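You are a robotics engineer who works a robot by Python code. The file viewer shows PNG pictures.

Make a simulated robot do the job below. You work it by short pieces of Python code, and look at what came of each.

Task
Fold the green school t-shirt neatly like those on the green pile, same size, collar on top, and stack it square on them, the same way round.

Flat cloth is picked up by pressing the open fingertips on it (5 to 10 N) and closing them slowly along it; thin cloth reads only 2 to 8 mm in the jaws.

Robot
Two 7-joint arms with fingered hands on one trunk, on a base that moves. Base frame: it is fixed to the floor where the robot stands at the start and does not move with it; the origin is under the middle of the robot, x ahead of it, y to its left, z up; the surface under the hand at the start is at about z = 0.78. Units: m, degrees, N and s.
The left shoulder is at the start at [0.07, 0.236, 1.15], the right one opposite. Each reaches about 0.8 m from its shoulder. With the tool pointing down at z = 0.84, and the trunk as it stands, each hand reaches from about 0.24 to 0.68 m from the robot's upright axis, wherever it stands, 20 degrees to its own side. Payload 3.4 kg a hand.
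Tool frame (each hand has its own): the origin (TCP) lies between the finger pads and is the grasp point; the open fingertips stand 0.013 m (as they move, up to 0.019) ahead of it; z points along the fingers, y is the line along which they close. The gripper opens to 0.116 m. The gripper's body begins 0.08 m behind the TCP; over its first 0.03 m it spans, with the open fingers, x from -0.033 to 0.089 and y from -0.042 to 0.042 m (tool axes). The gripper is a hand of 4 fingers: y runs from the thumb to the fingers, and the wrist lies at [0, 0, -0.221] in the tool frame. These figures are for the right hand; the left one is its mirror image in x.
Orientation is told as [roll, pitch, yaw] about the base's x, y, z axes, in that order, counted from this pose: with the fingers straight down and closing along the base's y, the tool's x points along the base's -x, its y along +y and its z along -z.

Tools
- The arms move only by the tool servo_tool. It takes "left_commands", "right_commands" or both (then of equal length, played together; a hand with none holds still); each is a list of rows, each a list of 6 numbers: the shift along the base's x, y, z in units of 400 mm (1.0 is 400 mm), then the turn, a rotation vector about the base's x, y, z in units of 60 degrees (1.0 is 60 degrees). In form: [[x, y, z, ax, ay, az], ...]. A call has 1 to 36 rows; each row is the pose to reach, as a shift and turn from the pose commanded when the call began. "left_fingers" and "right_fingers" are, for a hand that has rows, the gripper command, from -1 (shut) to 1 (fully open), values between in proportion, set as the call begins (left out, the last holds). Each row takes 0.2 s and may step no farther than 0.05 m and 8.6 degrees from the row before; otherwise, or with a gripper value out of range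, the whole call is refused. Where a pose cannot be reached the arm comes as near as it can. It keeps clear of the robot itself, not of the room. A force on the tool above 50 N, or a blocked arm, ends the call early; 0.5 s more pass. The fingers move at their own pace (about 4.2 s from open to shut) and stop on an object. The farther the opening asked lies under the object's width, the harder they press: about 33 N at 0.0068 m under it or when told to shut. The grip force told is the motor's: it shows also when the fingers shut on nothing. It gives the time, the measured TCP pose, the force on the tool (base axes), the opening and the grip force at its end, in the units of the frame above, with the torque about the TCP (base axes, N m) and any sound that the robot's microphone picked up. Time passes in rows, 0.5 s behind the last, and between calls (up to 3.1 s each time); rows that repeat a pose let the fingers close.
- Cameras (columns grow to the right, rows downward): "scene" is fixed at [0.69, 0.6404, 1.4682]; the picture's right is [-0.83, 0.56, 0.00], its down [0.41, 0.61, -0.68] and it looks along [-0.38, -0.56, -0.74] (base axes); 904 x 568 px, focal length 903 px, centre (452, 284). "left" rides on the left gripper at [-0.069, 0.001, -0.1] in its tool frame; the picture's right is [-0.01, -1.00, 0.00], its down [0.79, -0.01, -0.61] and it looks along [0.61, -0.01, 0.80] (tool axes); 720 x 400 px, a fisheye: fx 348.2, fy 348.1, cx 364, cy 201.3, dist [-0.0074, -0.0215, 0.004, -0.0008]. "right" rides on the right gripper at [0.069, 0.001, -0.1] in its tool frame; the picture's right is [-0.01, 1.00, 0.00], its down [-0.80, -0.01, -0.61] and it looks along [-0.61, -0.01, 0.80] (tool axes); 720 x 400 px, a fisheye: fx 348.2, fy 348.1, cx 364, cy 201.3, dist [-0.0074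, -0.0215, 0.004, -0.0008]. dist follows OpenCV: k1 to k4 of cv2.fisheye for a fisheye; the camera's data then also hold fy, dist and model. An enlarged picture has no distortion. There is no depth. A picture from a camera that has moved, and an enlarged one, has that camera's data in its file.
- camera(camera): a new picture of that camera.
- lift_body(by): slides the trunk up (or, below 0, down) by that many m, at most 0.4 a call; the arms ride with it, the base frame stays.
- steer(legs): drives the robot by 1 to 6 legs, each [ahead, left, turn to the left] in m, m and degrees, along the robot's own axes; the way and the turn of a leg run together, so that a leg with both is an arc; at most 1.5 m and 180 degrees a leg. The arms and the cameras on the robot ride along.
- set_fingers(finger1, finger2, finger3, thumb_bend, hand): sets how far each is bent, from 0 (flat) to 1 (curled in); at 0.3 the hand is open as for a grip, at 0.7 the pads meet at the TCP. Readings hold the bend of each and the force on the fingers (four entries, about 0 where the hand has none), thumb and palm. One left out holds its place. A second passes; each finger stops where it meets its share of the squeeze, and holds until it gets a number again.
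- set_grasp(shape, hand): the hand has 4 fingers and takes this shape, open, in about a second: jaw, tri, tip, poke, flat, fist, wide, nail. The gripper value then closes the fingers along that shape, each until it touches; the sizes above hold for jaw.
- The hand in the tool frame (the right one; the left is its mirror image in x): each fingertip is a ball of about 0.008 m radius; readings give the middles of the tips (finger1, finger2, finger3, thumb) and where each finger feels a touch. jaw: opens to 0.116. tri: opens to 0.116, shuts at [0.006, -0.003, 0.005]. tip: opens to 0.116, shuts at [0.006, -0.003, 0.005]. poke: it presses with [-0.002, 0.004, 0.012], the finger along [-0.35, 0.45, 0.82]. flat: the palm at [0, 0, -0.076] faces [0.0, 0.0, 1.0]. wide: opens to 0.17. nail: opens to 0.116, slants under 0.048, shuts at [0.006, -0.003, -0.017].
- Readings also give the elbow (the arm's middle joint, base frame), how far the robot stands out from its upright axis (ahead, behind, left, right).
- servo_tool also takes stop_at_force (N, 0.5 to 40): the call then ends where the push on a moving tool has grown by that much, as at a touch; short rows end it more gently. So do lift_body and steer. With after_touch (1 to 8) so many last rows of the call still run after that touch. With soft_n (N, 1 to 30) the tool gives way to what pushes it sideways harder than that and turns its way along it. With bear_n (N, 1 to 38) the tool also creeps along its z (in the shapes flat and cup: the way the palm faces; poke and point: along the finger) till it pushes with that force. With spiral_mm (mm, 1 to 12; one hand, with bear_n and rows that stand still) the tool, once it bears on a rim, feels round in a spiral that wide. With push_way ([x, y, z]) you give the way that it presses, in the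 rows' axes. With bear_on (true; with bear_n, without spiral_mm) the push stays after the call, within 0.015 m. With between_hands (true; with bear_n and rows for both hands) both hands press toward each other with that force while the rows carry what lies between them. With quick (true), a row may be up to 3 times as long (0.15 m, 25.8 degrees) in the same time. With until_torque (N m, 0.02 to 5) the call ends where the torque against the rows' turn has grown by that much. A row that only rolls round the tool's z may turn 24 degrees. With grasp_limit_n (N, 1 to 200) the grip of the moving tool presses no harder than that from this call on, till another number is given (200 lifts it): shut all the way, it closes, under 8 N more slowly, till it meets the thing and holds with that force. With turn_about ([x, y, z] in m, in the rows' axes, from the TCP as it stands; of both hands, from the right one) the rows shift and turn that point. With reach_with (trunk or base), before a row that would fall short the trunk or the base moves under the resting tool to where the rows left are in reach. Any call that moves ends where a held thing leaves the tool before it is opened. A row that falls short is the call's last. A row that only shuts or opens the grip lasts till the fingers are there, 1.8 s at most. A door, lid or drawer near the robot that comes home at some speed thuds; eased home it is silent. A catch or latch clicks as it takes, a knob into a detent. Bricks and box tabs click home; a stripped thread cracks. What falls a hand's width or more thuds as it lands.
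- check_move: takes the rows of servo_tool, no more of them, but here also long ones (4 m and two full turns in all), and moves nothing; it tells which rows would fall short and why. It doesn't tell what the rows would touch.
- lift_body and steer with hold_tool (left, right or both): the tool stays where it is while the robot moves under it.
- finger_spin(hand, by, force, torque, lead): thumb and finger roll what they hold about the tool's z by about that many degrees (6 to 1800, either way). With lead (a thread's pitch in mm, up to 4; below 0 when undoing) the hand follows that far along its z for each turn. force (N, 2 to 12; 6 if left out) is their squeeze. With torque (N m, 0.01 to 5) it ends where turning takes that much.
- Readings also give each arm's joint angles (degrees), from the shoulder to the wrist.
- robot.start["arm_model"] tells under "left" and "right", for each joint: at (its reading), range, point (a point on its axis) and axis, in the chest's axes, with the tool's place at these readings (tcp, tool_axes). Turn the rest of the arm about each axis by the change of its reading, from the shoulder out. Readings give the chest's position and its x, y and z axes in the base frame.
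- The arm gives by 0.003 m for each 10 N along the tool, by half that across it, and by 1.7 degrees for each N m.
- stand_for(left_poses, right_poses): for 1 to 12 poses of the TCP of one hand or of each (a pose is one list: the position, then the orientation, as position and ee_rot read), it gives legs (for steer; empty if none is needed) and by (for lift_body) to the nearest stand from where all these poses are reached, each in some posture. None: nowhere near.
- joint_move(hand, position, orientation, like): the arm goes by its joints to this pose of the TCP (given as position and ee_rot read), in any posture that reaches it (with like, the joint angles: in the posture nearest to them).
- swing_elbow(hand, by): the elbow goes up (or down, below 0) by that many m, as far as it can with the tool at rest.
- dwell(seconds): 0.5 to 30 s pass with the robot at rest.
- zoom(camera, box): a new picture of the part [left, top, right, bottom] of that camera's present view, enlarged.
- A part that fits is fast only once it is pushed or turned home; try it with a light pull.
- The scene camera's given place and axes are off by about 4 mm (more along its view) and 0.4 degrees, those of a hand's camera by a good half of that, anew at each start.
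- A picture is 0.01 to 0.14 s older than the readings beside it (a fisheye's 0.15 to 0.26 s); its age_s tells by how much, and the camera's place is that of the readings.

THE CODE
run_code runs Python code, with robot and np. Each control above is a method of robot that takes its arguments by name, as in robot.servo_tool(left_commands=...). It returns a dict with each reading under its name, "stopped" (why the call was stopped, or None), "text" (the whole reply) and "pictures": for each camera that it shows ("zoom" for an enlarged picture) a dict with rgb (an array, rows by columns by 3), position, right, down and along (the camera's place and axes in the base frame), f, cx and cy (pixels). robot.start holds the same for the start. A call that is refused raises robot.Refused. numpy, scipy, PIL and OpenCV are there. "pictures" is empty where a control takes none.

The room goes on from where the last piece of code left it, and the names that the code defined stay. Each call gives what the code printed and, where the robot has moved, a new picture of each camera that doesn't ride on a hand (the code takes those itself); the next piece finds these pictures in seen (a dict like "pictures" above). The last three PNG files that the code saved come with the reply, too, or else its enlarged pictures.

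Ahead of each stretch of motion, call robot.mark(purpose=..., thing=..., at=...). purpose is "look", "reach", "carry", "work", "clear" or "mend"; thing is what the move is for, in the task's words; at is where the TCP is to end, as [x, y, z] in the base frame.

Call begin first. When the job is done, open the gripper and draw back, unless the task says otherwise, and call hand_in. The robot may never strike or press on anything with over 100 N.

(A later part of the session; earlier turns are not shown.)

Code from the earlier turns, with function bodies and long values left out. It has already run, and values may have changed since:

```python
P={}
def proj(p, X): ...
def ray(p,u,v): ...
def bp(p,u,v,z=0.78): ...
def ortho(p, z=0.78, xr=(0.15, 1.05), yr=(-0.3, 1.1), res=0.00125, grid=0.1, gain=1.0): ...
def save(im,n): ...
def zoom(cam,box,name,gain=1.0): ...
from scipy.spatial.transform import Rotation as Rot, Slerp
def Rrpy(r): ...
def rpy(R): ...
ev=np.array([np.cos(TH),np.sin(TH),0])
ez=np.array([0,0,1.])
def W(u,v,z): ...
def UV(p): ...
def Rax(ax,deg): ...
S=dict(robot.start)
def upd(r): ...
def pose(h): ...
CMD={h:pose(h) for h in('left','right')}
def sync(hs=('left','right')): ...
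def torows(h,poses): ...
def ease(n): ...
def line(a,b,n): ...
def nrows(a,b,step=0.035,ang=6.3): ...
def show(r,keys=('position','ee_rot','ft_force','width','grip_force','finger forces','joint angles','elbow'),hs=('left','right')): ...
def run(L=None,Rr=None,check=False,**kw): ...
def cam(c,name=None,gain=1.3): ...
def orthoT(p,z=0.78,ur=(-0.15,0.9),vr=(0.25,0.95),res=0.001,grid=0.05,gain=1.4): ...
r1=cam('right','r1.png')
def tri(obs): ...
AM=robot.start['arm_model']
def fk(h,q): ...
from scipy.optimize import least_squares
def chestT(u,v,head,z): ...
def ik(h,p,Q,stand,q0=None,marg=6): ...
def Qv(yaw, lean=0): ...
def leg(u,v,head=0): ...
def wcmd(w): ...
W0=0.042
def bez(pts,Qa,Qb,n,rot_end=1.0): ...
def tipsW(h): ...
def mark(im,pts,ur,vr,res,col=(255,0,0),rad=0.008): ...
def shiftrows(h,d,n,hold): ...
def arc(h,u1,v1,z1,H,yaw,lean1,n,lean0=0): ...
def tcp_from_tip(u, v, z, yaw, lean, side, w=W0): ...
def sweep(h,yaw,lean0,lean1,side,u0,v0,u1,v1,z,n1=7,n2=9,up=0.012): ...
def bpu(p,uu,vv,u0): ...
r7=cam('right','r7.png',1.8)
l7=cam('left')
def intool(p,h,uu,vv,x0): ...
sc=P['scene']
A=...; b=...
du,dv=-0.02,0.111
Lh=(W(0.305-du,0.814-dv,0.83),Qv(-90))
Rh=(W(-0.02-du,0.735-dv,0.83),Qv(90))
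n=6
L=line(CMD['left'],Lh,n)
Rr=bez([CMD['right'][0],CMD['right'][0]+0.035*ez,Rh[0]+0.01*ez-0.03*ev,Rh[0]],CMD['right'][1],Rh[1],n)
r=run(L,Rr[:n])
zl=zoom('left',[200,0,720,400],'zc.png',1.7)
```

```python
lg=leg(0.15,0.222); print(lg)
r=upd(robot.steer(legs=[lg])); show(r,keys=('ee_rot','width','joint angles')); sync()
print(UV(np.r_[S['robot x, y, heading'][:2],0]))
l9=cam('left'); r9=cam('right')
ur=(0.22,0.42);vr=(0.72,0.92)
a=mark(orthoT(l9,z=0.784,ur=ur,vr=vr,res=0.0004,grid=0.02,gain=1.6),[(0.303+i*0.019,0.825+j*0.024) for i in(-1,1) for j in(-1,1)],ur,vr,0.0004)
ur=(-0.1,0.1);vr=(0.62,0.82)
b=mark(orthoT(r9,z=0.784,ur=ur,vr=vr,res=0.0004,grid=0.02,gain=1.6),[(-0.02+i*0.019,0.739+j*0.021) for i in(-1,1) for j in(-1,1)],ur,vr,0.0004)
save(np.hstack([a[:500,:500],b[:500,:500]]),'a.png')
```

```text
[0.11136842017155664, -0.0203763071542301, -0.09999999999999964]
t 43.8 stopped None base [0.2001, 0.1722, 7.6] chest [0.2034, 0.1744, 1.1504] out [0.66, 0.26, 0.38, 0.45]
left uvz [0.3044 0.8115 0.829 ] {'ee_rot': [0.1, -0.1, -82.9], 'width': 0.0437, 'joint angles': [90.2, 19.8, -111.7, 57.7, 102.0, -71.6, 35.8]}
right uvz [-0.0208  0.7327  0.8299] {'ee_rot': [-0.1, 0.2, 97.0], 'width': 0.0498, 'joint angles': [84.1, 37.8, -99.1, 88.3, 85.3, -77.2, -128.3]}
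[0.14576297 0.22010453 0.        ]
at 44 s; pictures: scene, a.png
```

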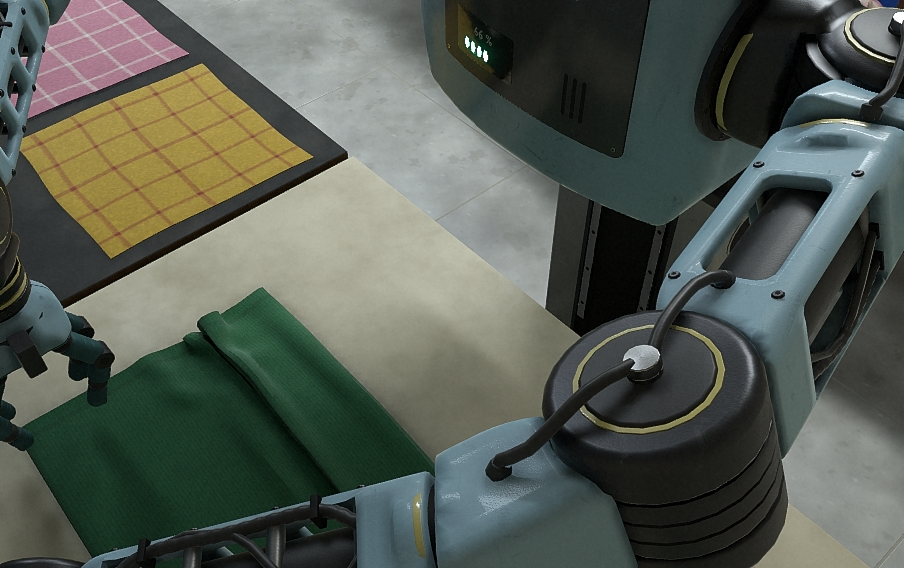

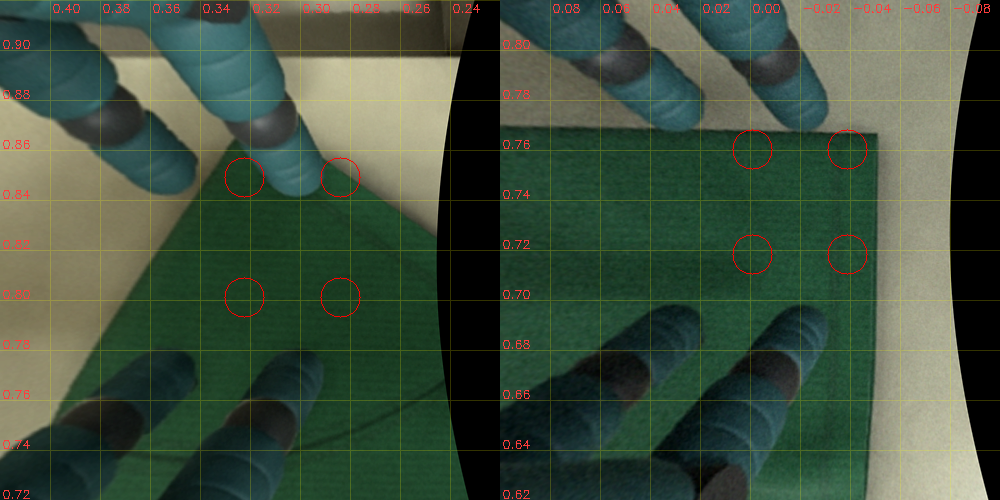

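```python
wL,wR=0.032,0.027
Lh=(W(0.305,0.825,0.804),Qv(-90)); Rh=(W(-0.023,0.7435,0.804),Qv(90))
robot.mark(purpose='reach',thing='green t-shirt, far sleeve and hem corner',at=W(0.305,0.825,0.796).tolist())
r=run(line(CMD['left'],Lh,4),line(CMD['right'],Rh,4),left_fingers=wcmd(wL),right_fingers=wcmd(wR)); show(r,keys=('ft_force','width'))
r=run(shiftrows('left',-0.003*ez,1,4),shiftrows('right',-0.003*ez,1,4),bear_n=7); show(r,keys=('ft_force','width'))
if r['stopped'] is None and r['left_ft_force'][2]>3 and r['right_ft_force'][2]>3:
    robot.mark(purpose='work',thing='green t-shirt, pinch the far side',at=W(0.305,0.812,0.796).tolist())
    r=run(shiftrows('left',-0.013*ev,5,2),shiftrows('right',-0.011*ev,4,3),bear_n=7,left_fingers=-1,right_fingers=-1)
    show(r,keys=('ft_force','width','grip_force'))
l3=cam('left','l3.png',1.8)
zb=zoom('right',[290,60,440,210],'zb.png',2.4)
```

```text
t 45.2 stopped None base [0.2002, 0.1722, 7.6] chest [0.2041, 0.1744, 1.1504] out [0.67, 0.26, 0.36, 0.44]
left uvz [0.3051 0.8255 0.8037] {'ft_force': [-0.6, -0.4, 0.4], 'width': 0.0321}
right uvz [-0.0233  0.7435  0.8039] {'ft_force': [-0.3, -0.2, 0.5], 'width': 0.026}
t 46.9 stopped None base [0.2001, 0.1722, 7.6] chest [0.202, 0.1741, 1.1505] out [0.67, 0.26, 0.35, 0.44]
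left uvz [0.3049 0.8252 0.7952] {'ft_force': [-0.1, 0.9, 8.3], 'width': 0.0309}
right uvz [-0.023   0.7434  0.7952] {'ft_force': [0.0, -1.0, 6.6], 'width': 0.0262}
t 48.9 stopped None base [0.2001, 0.1722, 7.6] chest [0.2014, 0.1741, 1.1505] out [0.64, 0.26, 0.37, 0.45]
left uvz [0.3047 0.8121 0.796 ] {'ft_force': [-0.3, 0.2, 9.6], 'width': 0.0, 'grip_force': 33.2}
right uvz [-0.0232  0.7327  0.796 ] {'ft_force': [-0.1, -0.1, 7.9], 'width': 0.0, 'grip_force': 32.3}
at 49 s; pictures: scene, l3.png, zb.png
```

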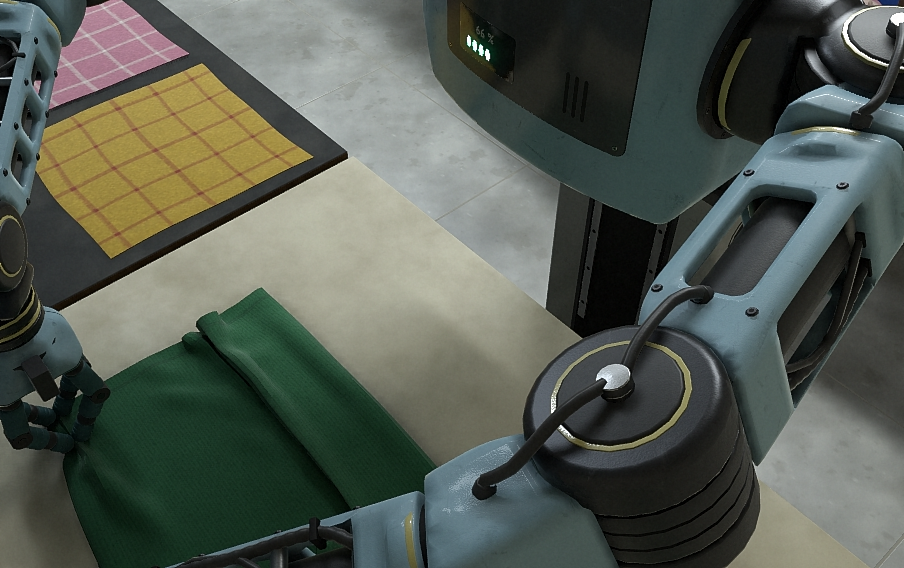

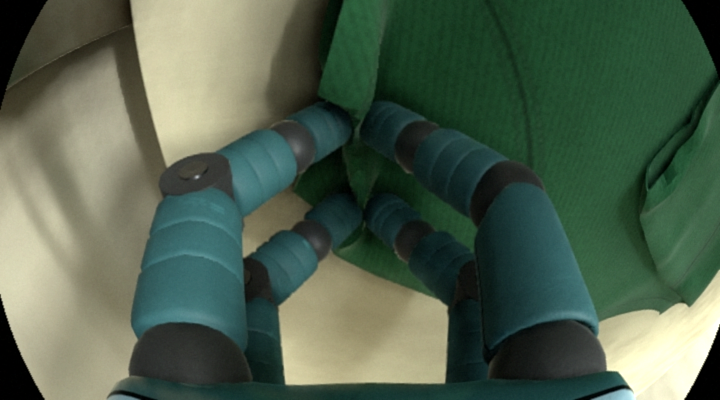

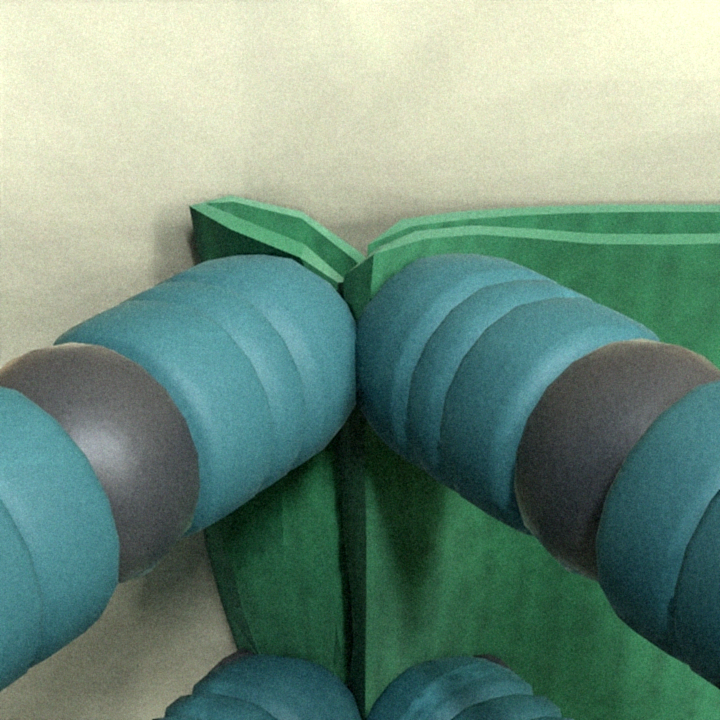

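```python
LA=arc('left',0.306,0.580,0.814,0.082,-90,-24,16); RA=arc('right',-0.022,0.662,0.809,0.020,90,-33,16)
run(LA,RA,check=True)
robot.mark(purpose='work',thing='green t-shirt, fold the far side in',at=LA[-1][0].tolist())
r=run(LA[:5],RA[:5]); show(r,keys=('ft_force','width','grip_force'))
l3=cam('left','l3.png',1.8)
zb=zoom('right',[270,40,460,230],'zb.png',2.4)
```

```text
every row is in reach
left fingertips at the last pose, as now bent (base frame): [[0.552, 0.359, 0.81], [0.545, 0.396, 0.809], [0.53, 0.395, 0.803], [0.538, 0.357, 0.804]]
right fingertips at the last pose, as now bent (base frame): [[0.658, 0.041, 0.797], [0.653, 0.079, 0.797], [0.666, 0.081, 0.804], [0.67, 0.043, 0.805]]
t 50.9 stopped None base [0.2002, 0.1722, 7.6] chest [0.2038, 0.1743, 1.1482] out [0.6, 0.26, 0.43, 0.47]
left uvz [0.3052 0.7735 0.8581] {'ft_force': [0.0, 0.1, 0.1], 'width': 0.0, 'grip_force': 32.7}
right uvz [-0.0233  0.7212  0.811 ] {'ft_force': [0.3, -0.5, 0.2], 'width': 0.0, 'grip_force': 32.7}
at 51 s; pictures: scene, l3.png, zb.png
```

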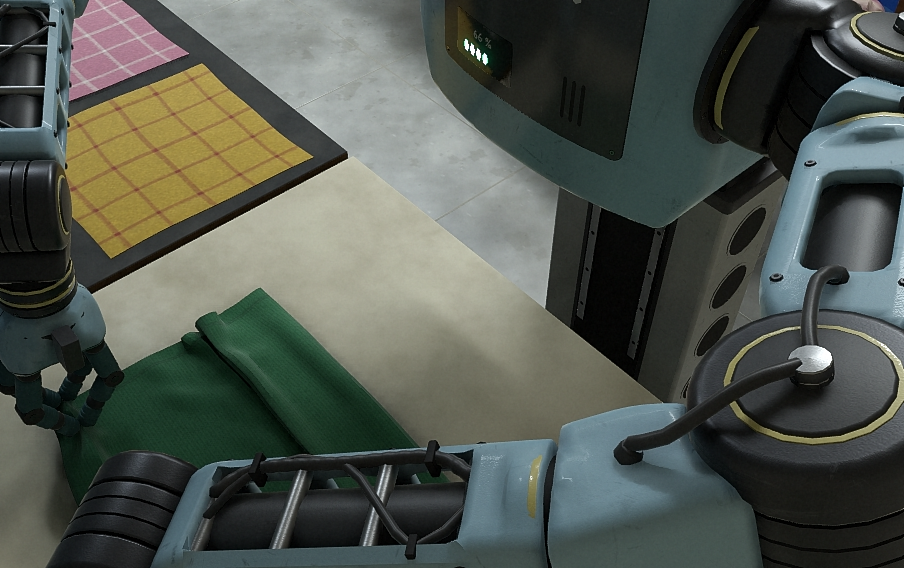

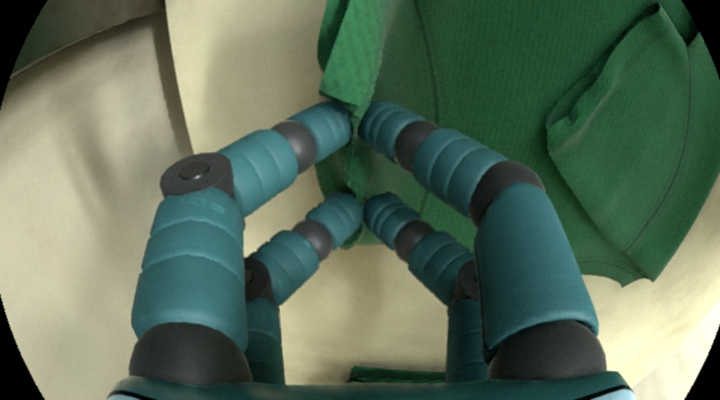

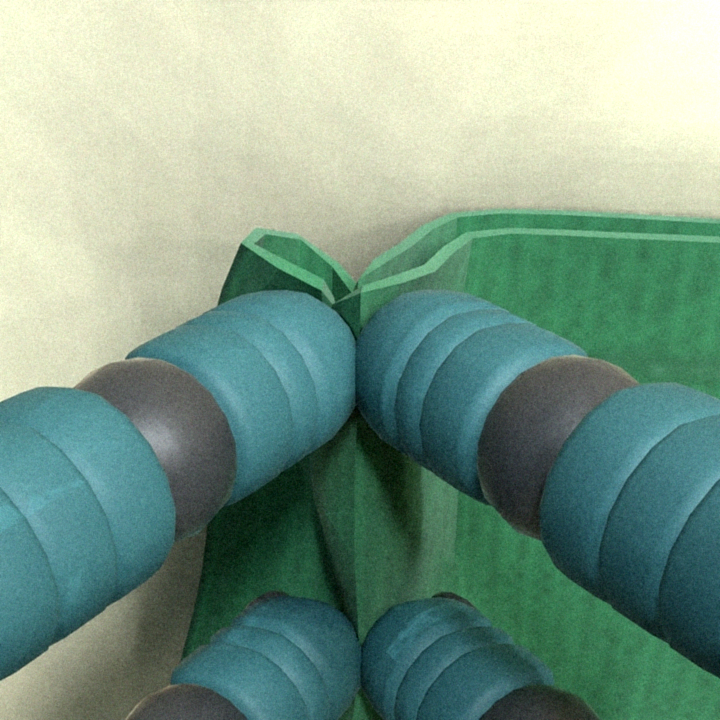

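```python
r=run(LA[5:],RA[5:]); show(r,keys=('ee_rot','ft_force','width','joint angles'))
l4=cam('left','l4.png',1.8); r4=cam('right')
zb=zoom('right',[230,20,460,250],'zb.png',2.4)
zl=zoom('left',[60,0,660,400],'zc.png',1.8)
ur=(-0.08,0.48);vr=(0.46,0.76)
save(np.vstack([orthoT(q,z=0.788,ur=ur,vr=vr,res=0.0007,gain=2.0,grid=0.02) for q in (cam('scene'),r4,l4)]),'a.png')
```

```text
t 53.9 stopped None base [0.2001, 0.1722, 7.6] chest [0.2024, 0.1743, 1.1507] out [0.47, 0.26, 0.5, 0.51]
left uvz [0.3059 0.5795 0.81  ] {'ee_rot': [23.7, 0.1, -82.6], 'ft_force': [-1.2, 0.5, 0.6], 'width': 0.0, 'joint angles': [93.1, 50.6, -126.9, 139.8, 38.3, -70.7, 103.3]}
right uvz [-0.0219  0.6619  0.8056] {'ee_rot': [-32.8, 0.1, 97.4], 'ft_force': [-0.7, -0.9, 0.5], 'width': 0.0, 'joint angles': [76.3, 55.1, -109.6, 128.7, 28.7, -69.0, -88.9]}
at 54 s; pictures: scene, zb.png, zc.png, a.png
```

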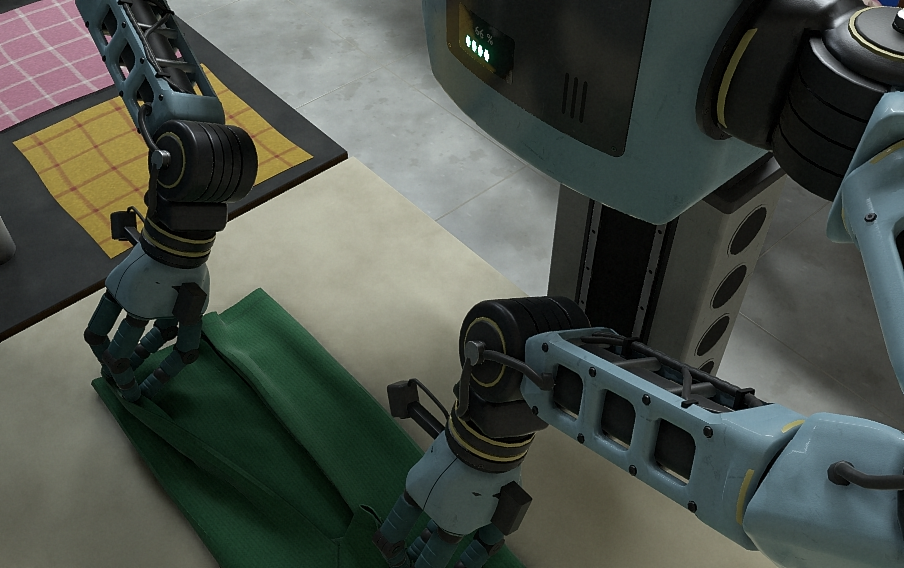

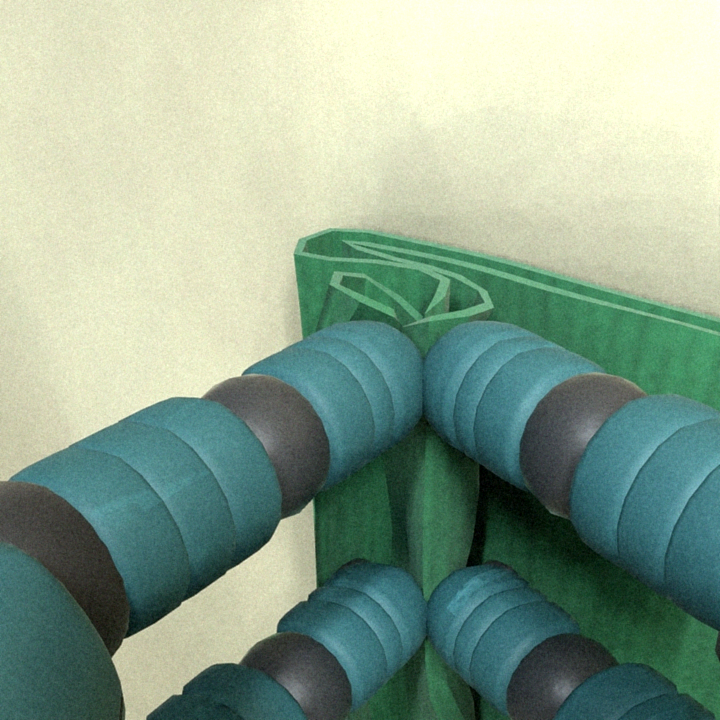

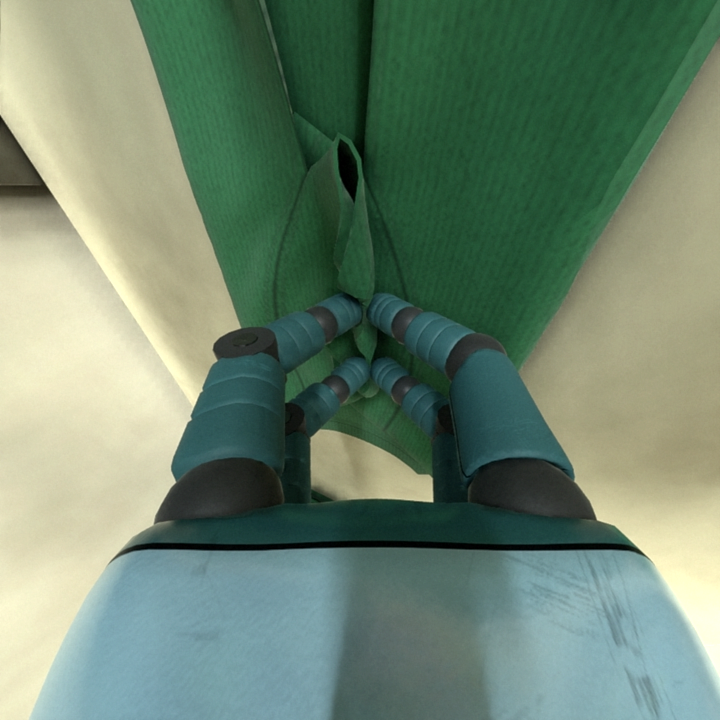

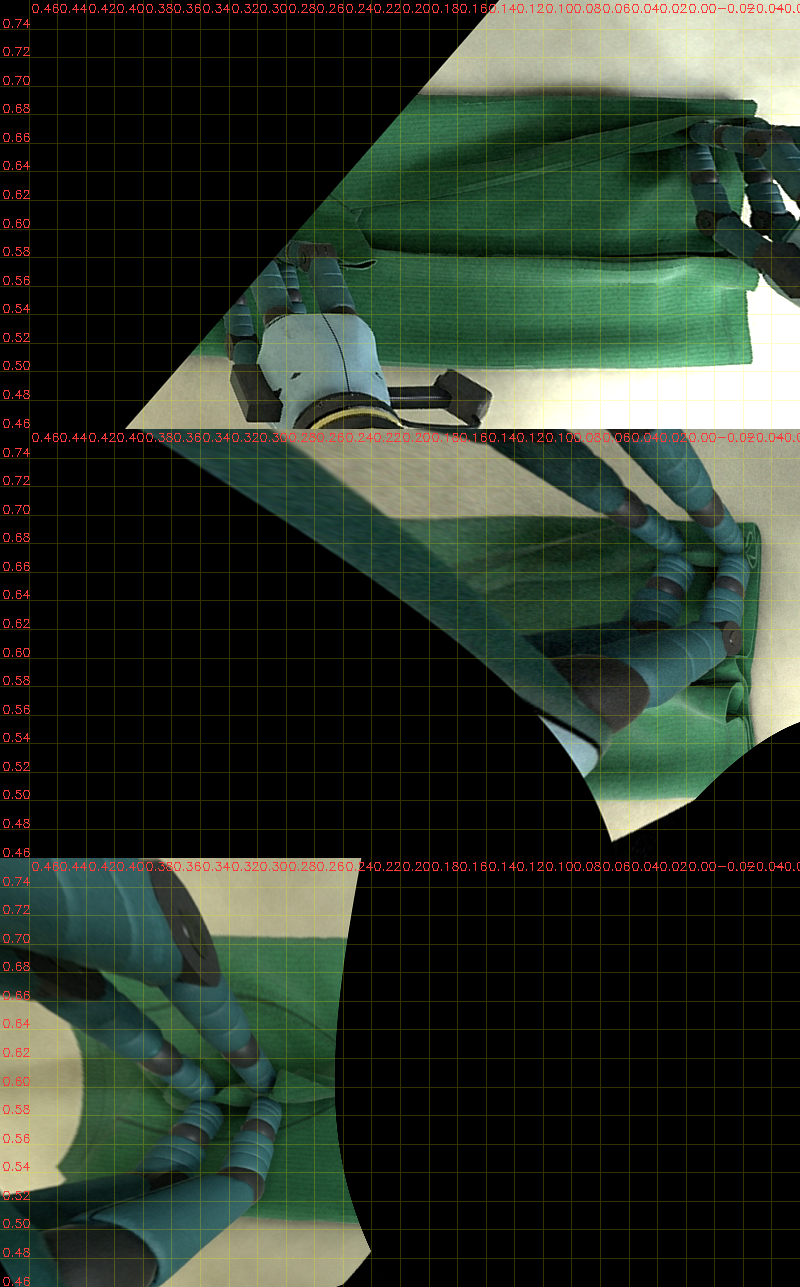

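```python
robot.mark(purpose='clear',thing='green t-shirt, far side',at=(CMD['left'][0]+0.012*ez-0.012*ev).tolist())
def rel(h,d,n):
    p,Q=CMD[h]; return [(p+d*((i+1)/n)**1.3,Q) for i in range(n)]
r=run(rel('left',0.012*ez-0.010*ev,7),rel('right',0.016*ez-0.018*ev,7),left_fingers=wcmd(W0),right_fingers=wcmd(W0))
show(r,keys=('ee_rot','ft_force','width'))
l5=cam('left','l5.png',1.8); r5=cam('right')
zb=zoom('right',[230,20,460,250],'zb.png',2.4)
za=zoom('scene',[60,340,460,568],'za.png',2.3)
```

```text
t 56.1 stopped None base [0.2002, 0.1722, 7.6] chest [0.2024, 0.1744, 1.1506] out [0.46, 0.26, 0.51, 0.52]
left uvz [0.3066 0.5696 0.8225] {'ee_rot': [23.7, 0.1, -82.6], 'ft_force': [-1.2, 0.9, -0.5], 'width': 0.0407}
right uvz [-0.0218  0.644   0.8216] {'ee_rot': [-32.8, 0.1, 97.4], 'ft_force': [-0.2, -1.2, 0.5], 'width': 0.0426}
at 56 s; pictures: scene, l5.png, zb.png, za.png
```

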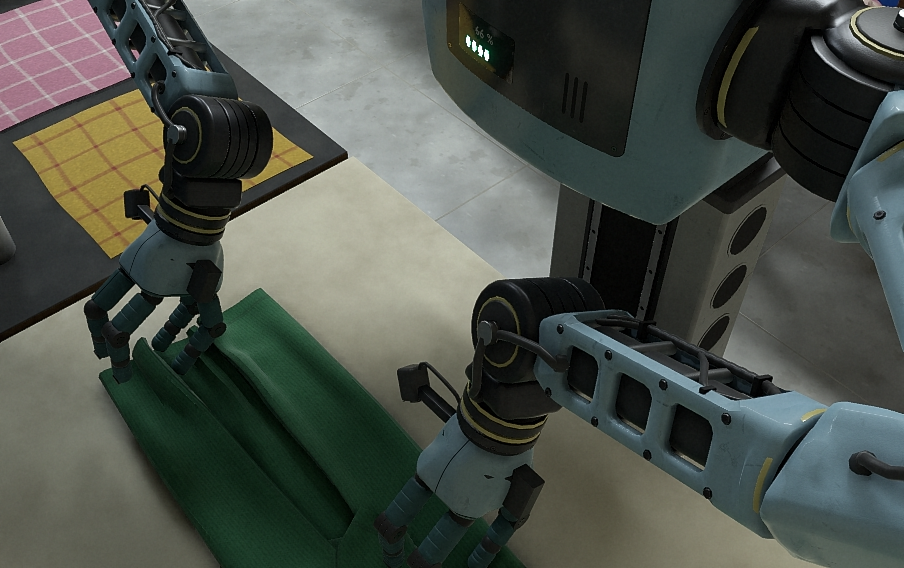

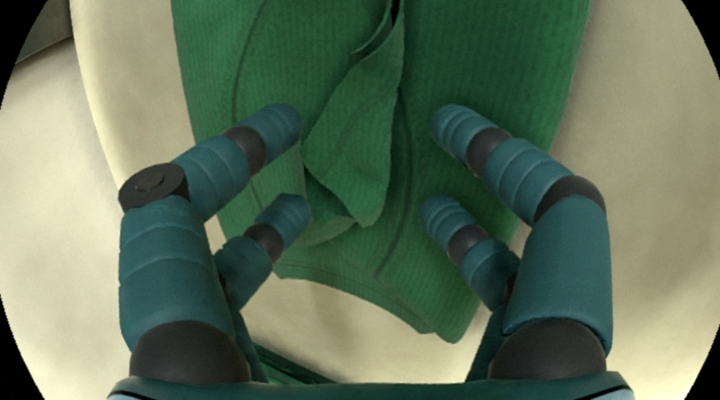

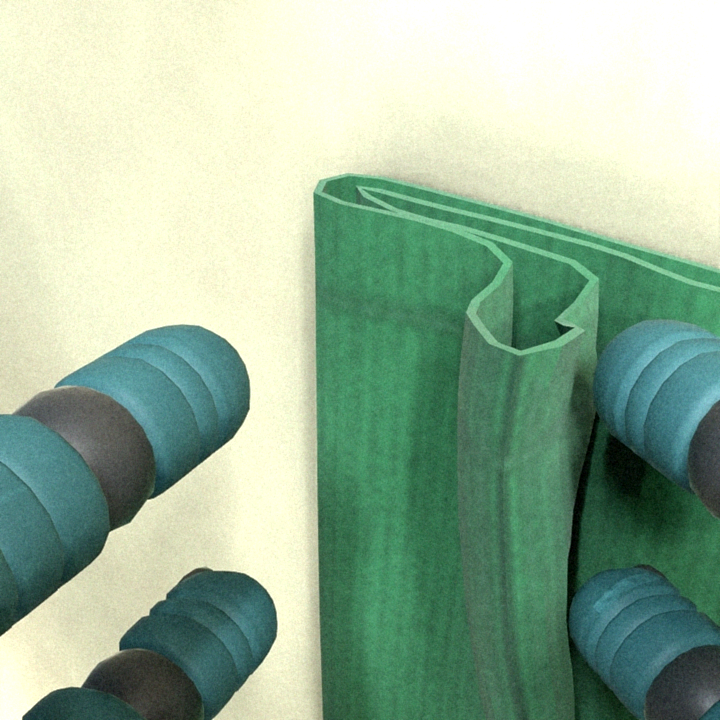

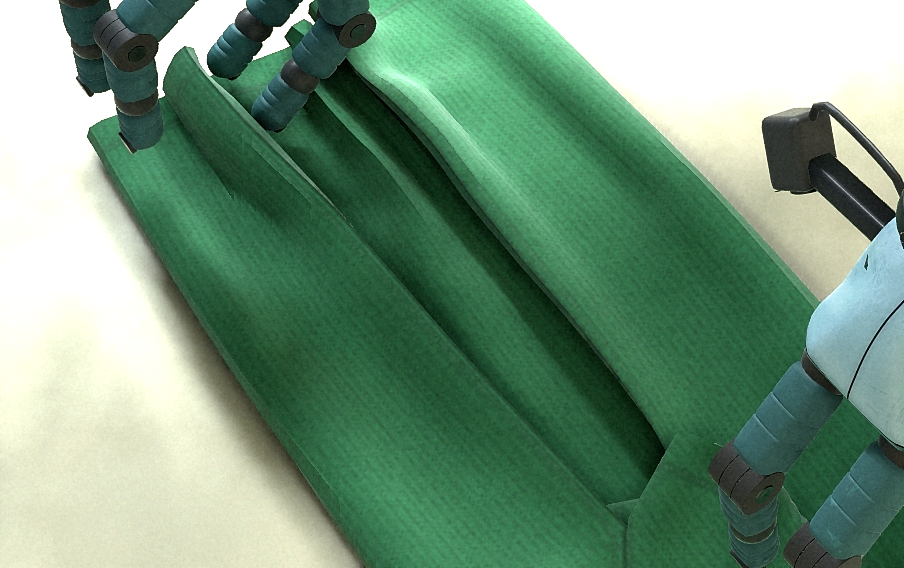

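```python
X,e=tri([(zb,(518,350)),(za,(188,48))]); print('top',UV(X).round(4),np.round(e,4))
print('crease',UV(bp(zb,316,193,z=0.787)))
for h in('left','right'): print(h,[UV(t).round(3) for t in tipsW(h)])
zl=zoom('left',[220,0,500,280],'zc.png',2.2)
for z in (0.80,0.81,0.82): print(z,[UV(bp(l5,*uv,z=z)).round(3)[:2] for uv in [(303,165),(372,225),(402,60),(352,52)]])
zs=zoom('scene',[310,480,480,568],'zs.png',2.3)
```

```text
top [-0.0439  0.6341  0.8119] [0.0025 0.0025]
crease [-0.04993341  0.68588298  0.787     ]
left [array([0.287, 0.597, 0.83 ]), array([0.325, 0.599, 0.829]), array([0.326, 0.546, 0.807]), array([0.288, 0.545, 0.807])]
right [array([-0.041,  0.623,  0.802]), array([-0.003,  0.621,  0.803]), array([-0.003,  0.67 ,  0.834]), array([-0.04 ,  0.67 ,  0.834])]
0.8 [array([0.321, 0.611]), array([0.345, 0.576]), array([0.267, 0.567]), array([0.266, 0.586])]
0.81 [array([0.314, 0.604]), array([0.336, 0.572]), array([0.264, 0.563]), array([0.264, 0.581])]
0.82 [array([0.306, 0.597]), array([0.326, 0.568]), array([0.262, 0.56 ]), array([0.261, 0.576])]
at 56 s; pictures: zc.png, zs.png
```

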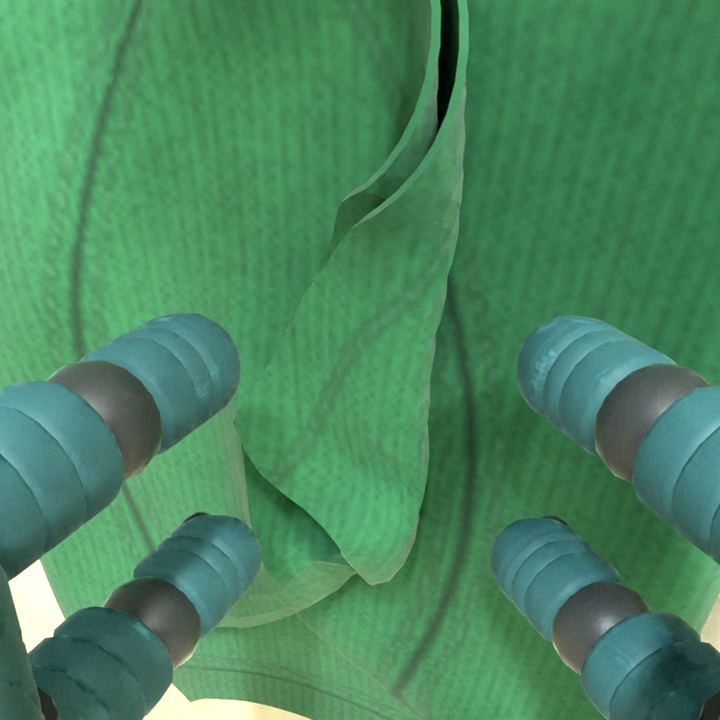

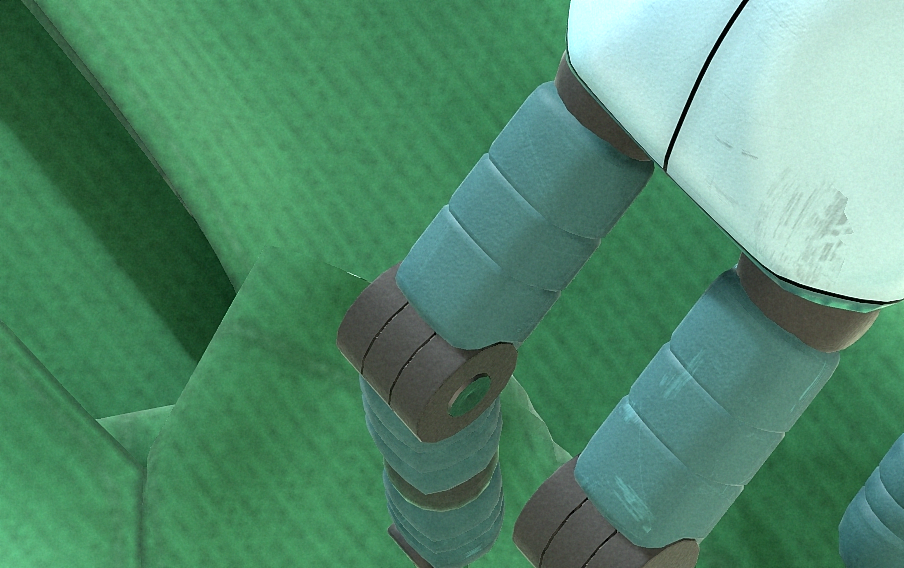

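```python
L=sweep('left',-90,-24,12,+1,0.308,0.620,0.310,0.532,0.806,n1=6,n2=7,up=0.004)
Rr=sweep('right',90,-33,10,+1,-0.018,0.668,-0.018,0.622,0.8105,n1=7,n2=6,up=0.002)
for d in (0.014,0.032): 
    pass
L+=[(L[-1][0]+0.016*ez,L[-1][1]),(L[-1][0]+0.04*ez,L[-1][1])]
Rr+=[(Rr[-1][0]+0.016*ez,Rr[-1][1]),(Rr[-1][0]+0.04*ez,Rr[-1][1])]
c=run(L,Rr,check=True)
if 'every row is in reach' in c['text']:
    robot.mark(purpose='work',thing='green t-shirt, smooth the far flap',at=L[-1][0].tolist())
    r=run(L,Rr); show(r,keys=('ee_rot','ft_force','width','joint angles'))
    l6=cam('left','l6.png',1.8); r6=cam('right','r6.png',1.8)
```

```text
every row is in reach
left fingertips at the last pose, as now bent (base frame): [[0.491, 0.355, 0.847], [0.486, 0.393, 0.846], [0.43, 0.386, 0.858], [0.435, 0.349, 0.858]]
right fingertips at the last pose, as now bent (base frame): [[0.565, 0.034, 0.859], [0.56, 0.071, 0.86], [0.617, 0.079, 0.85], [0.622, 0.041, 0.85]]
t 59.7 stopped None base [0.2001, 0.1722, 7.6] chest [0.2027, 0.1745, 1.1518] out [0.47, 0.26, 0.51, 0.49]
left uvz [0.3101 0.504  0.8576] {'ee_rot': [-12.0, 0.2, -82.8], 'ft_force': [0.6, -0.9, 0.0], 'width': 0.0409, 'joint angles': [99.9, 53.5, -116.8, 134.1, 93.1, -74.9, 77.1]}
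right uvz [-0.0178  0.5938  0.8597] {'ee_rot': [10.4, -0.1, 97.4], 'ft_force': [0.2, 0.6, -0.3], 'width': 0.0424, 'joint angles': [84.6, 50.5, -97.5, 116.0, 91.1, -85.2, -114.8]}
at 60 s; pictures: scene, l6.png, r6.png
```

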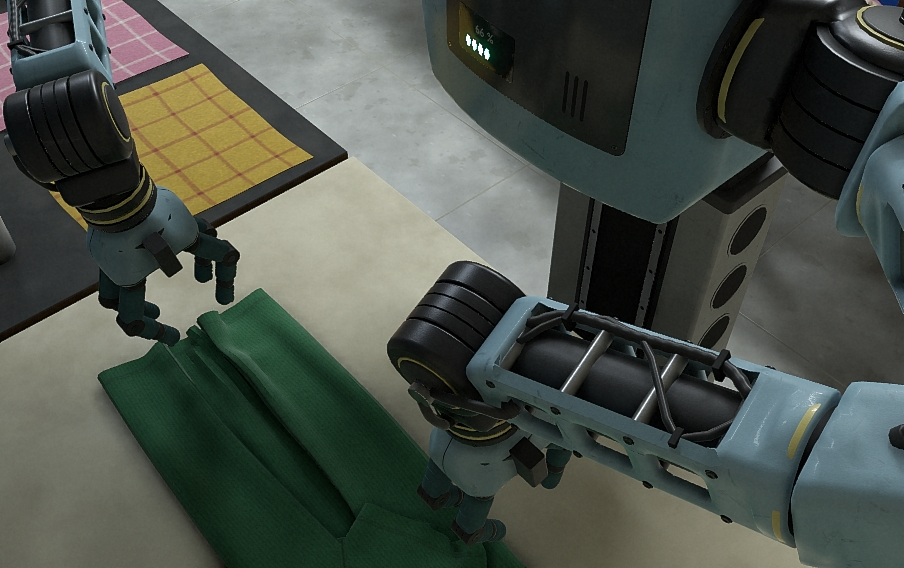

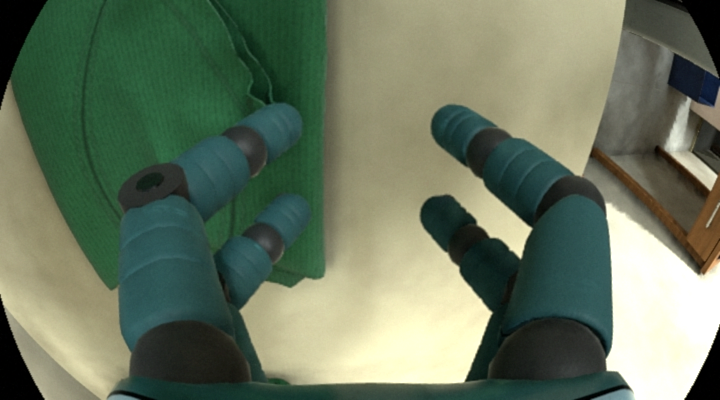

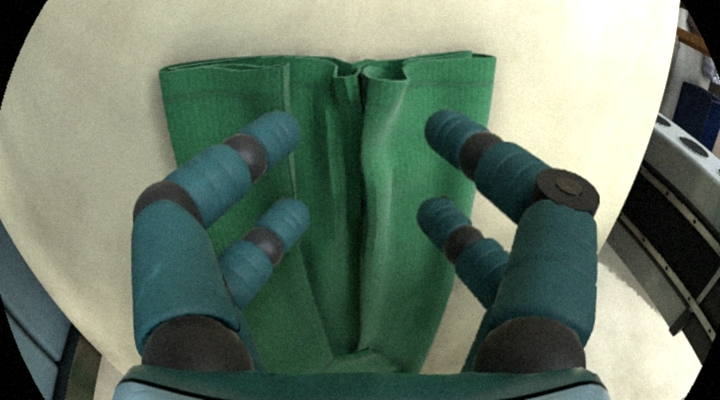

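```python
zl=zoom('left',[0,0,360,330],'zc.png',1.8)
zr=zoom('right',[130,10,530,400],'zr.png',1.8)
ur=(-0.08,0.48);vr=(0.46,0.74)
save(np.vstack([orthoT(q,z=0.788,ur=ur,vr=vr,res=0.0006,gain=2.0,grid=0.02) for q in (seen['scene'],zl)]),'a.png')
def segd(a,b,c,d):
    t=np.linspace(0,1,15)[:,None]; A=a+(b-a)*t; B=c+(d-c)*t
    return np.linalg.norm(A[:,None]-B[None],axis=2).min()
def ikn(h,p,Q,stand,marg=4):
    # elbow kept about at shoulder height, as the controller does
    c,A=chestT(*stand); pl=A.T@(p-c); Ql=A.T@Q
    rg=np.array(AM[h]['range']); lo=rg[:,0]+marg; hi=rg[:,1]-marg
    best=None
    for j7 in ((60,150) if h=='left' else (-100,0)):
        q0=np.array([90,35,-108,95,88,-78,j7],float)
        def f(q):
            pp,QQ,pts=fk(h,q); return np.r_[(pp-pl)*1000,Rot.from_matrix(QQ@Ql.T).as_rotvec(degrees=True)*3,(q[[0,2]]-q0[[0,2]])*0.01]
        s=least_squares(f,q0,bounds=(lo,hi),max_nfev=60)
        if best is None or s.cost<best[0]: best=(s.cost,s.x,f(s.x))
    _,q,e=best; pts=fk(h,q)[2]
    return q,np.linalg.norm(e[:6]),UV(c+A@pts[3]),UV(c+A@pts[5])
def both(pl,Ql,pr,Qr,st):
    a=ikn('left',W(*pl),Ql,st); b=ikn('right',W(*pr),Qr,st)
    d=min(segd(a[2],a[3],b[2],b[3]),segd(a[2],a[3],b[3],np.array(pr)),segd(b[2],b[3],a[3],np.array(pl)))
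    print(st,'L',a[0].round(0),round(a[1],1),a[2].round(2),'R',b[0].round(0),round(b[1],1),b[2].round(2),'gap',round(d,3))
def Qc(lean): return Rax(ev,lean)@Qv(0)   # lean>0: hand body leans to -u
print(UV(Qc(20)[:,2]))
for st in [(0.36,0.22,0,1.15),(0.38,0.22,-12,1.15),(0.40,0.23,-20,1.15)]: both((0.41,0.668,0.796),Qc(0),(0.41,0.528,0.796),Qc(0),st)
for le in (0,20):
  for st in [(0.14,0.24,0,1.15),(0.15,0.23,-12,1.15),(0.16,0.23,-20,1.15)]: both((-0.02,0.668,0.82),Qc(le),(-0.02,0.528,0.82),Qc(le),st)
```

```text
[ 3.42020143e-01 -9.44562312e-18 -9.39692621e-01]
(0.36, 0.22, 0, 1.15) L [  87.   21. -110.   92.   87.  -69.  161.] 0.0 [0.67 0.55 1.13] R [  86.    5. -111.  105.   80.  -71.   12.] 0.0 [0.12 0.56 1.12] gap 0.13
(0.38, 0.22, -12, 1.15) L [ 71.  39. -92. 103.  73. -80. 168.] 0.0 [0.7  0.58 1.08] R [  85.   -4. -110.   98.   83.  -71.    2.] 0.0 [0.12 0.51 1.12] gap 0.134
(0.4, 0.23, -20, 1.15) L [ 44.  43. -61. 111.  58. -95. 168.] 0.0 [0.7  0.58 1.  ] R [  86.   -9. -111.   96.   84.  -71.   -3.] 0.0 [0.13 0.48 1.12] gap 0.134
(0.14, 0.24, 0, 1.15) L [ 73. -19. -90.  52.  74. -84. 161.] 1.0 [0.26 0.55 1.08] R [  86.   56. -112.  139.   69.  -76.   -4.] 0.0 [-0.31  0.48  1.13] gap 0.129
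(0.15, 0.23, -12, 1.15) L [ 100.  -11. -127.   66.  118.  -61.  168.] 0.0 [0.24 0.59 1.18] R [  88.   40. -110.  127.   76.  -74.  -13.] 0.0 [-0.3   0.43  1.13] gap 0.135
(0.16, 0.23, -20, 1.15) L [ 110.   -8. -140.   76.  133.  -50.  168.] 0.0 [0.21 0.6  1.22] R [  89.   31. -110.  120.   79.  -73.  -20.] 0.0 [-0.28  0.4   1.13] gap 0.137
(0.14, 0.24, 0, 1.15) L [ 72. -19. -90.  56.  67. -93. 165.] 45.1 [0.26 0.54 1.07] R [  85.   75. -114.  140.   74.  -54.  -25.] 0.2 [-0.35  0.4   1.13] gap 0.134
(0.15, 0.23, -12, 1.15) L [ 74. -19. -90.  42.  70. -99. 164.] 11.4 [0.2  0.55 1.08] R [  86.   56. -111.  128.   84.  -55.  -32.] 0.0 [-0.34  0.37  1.13] gap 0.131
(0.16, 0.23, -20, 1.15) L [  90.  -16. -123.   45.  110.  -87.  168.] 0.0 [0.18 0.58 1.13] R [  87.   45. -111.  120.   89.  -55.  -38.] 0.0 [-0.32  0.35  1.13] gap 0.134
at 60 s; pictures: zc.png, zr.png, a.png
```

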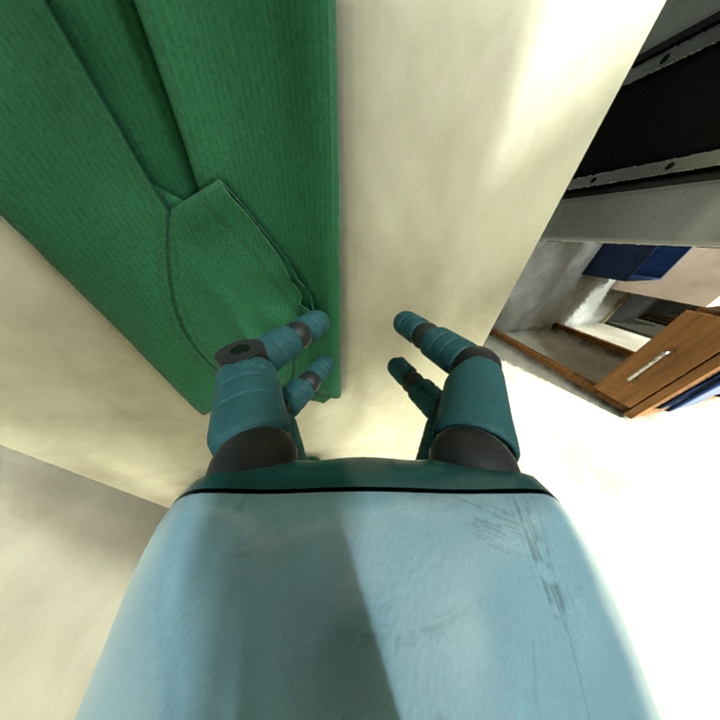

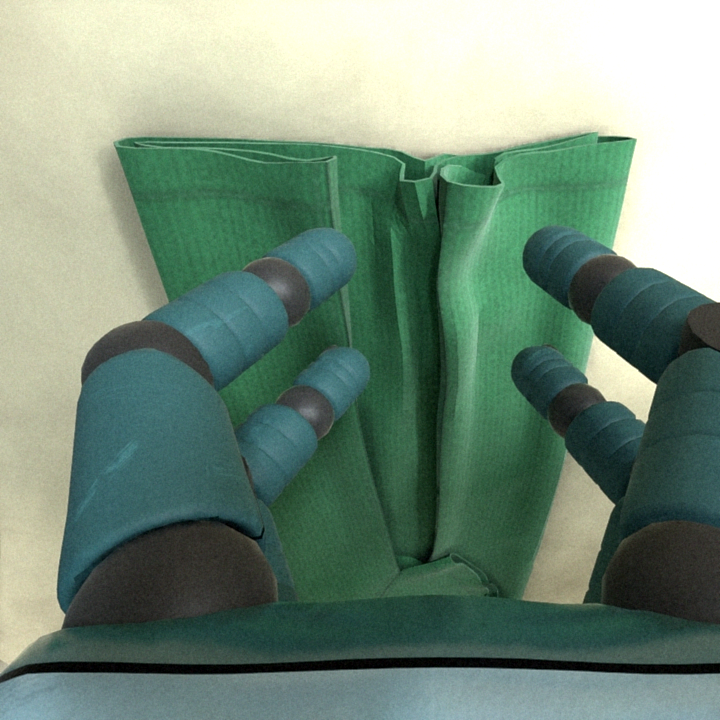

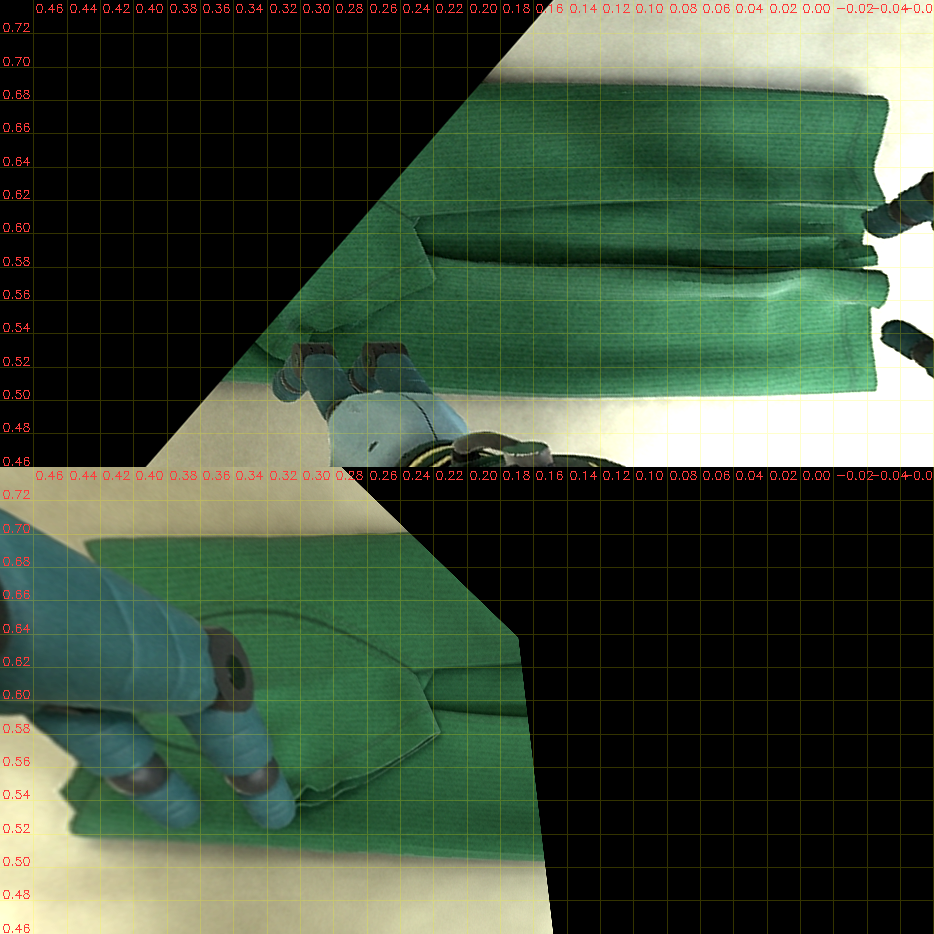

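```python
stA=(0.35,0.245,-12)
both((0.396,0.675,0.796),Qv(-10),(0.402,0.537,0.796),Qv(0),stA+(1.15,))
both((0.018,0.675,0.82),Rax(ev,15)@Qv(-10),(0.012,0.537,0.82),Rax(ev,15)@Qv(0),(0.15,0.245,-12,1.15))
def base_T(x,y,hd): return np.array([x,y,0.]),Rax(ez,hd)
def ride_back(pose_end,st):
    c0,A0=base_T(*S['robot x, y, heading']); c1,A1=W(st[0],st[1],0),Rax(ez,7.2+st[2])
    return c0+A0@A1.T@(pose_end[0]-c1),A0@A1.T@pose_end[1]
Lh=(W(0.396,0.678,0.85),Qv(-10)); Rend=(W(0.385,0.528,0.85),Qv(0)); Rh=ride_back(Rend,stA); print(UV(Rh[0]),rpy(Rh[1]))
n=13
L=line(CMD['left'],Lh,n); Rr=line(CMD['right'],Rh,n)
c=run(L,Rr,check=True)
if 'every row is in reach' in c['text']:
    robot.mark(purpose='reach',thing='green t-shirt, both shoulders',at=W(0.396,0.675,0.797).tolist())
    r=run(L,Rr,left_fingers=wcmd(0.034),right_fingers=wcmd(0.034)); show(r,keys=('ee_rot','width','joint angles','elbow'))
    l10=cam('left','l10.png',1.8)
```

```text
(0.35, 0.245, -12, 1.15) L [  87.   40. -111.  109.   80.  -69.  163.] 0.0 [0.67 0.61 1.13] R [  87.   -9. -112.   97.   85.  -69.    5.] 0.0 [0.12 0.53 1.13] gap 0.134
(0.15, 0.245, -12, 1.15) L [  87.   -9. -110.   61.   95.  -86.  162.] 0.0 [0.24 0.6  1.13] R [  87.   46. -111.  128.   78.  -59.  -19.] 0.0 [-0.31  0.43  1.13] gap 0.136
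[0.2407166  0.48898705 0.85      ] [ 0.   0.  19.6]
every row is in reach
left fingertips at the last pose, as now bent (base frame): [[0.643, 0.506, 0.842], [0.605, 0.508, 0.841], [0.603, 0.45, 0.841], [0.639, 0.448, 0.841]]
right fingertips at the last pose, as now bent (base frame): [[0.427, 0.321, 0.842], [0.463, 0.333, 0.843], [0.482, 0.279, 0.842], [0.447, 0.266, 0.842]]
t 63.7 stopped None base [0.2002, 0.1722, 7.6] chest [0.2028, 0.176, 1.15] out [0.55, 0.26, 0.52, 0.29]
left uvz [0.3964 0.6775 0.8463] {'ee_rot': [-0.5, 0.0, -2.8], 'width': 0.0332, 'joint angles': [100.7, 55.2, -117.4, 106.0, 91.1, -70.2, 129.0], 'elbow': [0.388, 0.648, 1.17]}
right uvz [0.2403 0.4892 0.8463] {'ee_rot': [0.2, -0.1, 20.0], 'width': 0.0336, 'joint angles': [79.7, -0.6, -97.9, 107.2, 77.6, -85.5, 6.3], 'elbow': [0.561, 0.014, 1.097]}
at 64 s; pictures: scene, l10.png
```

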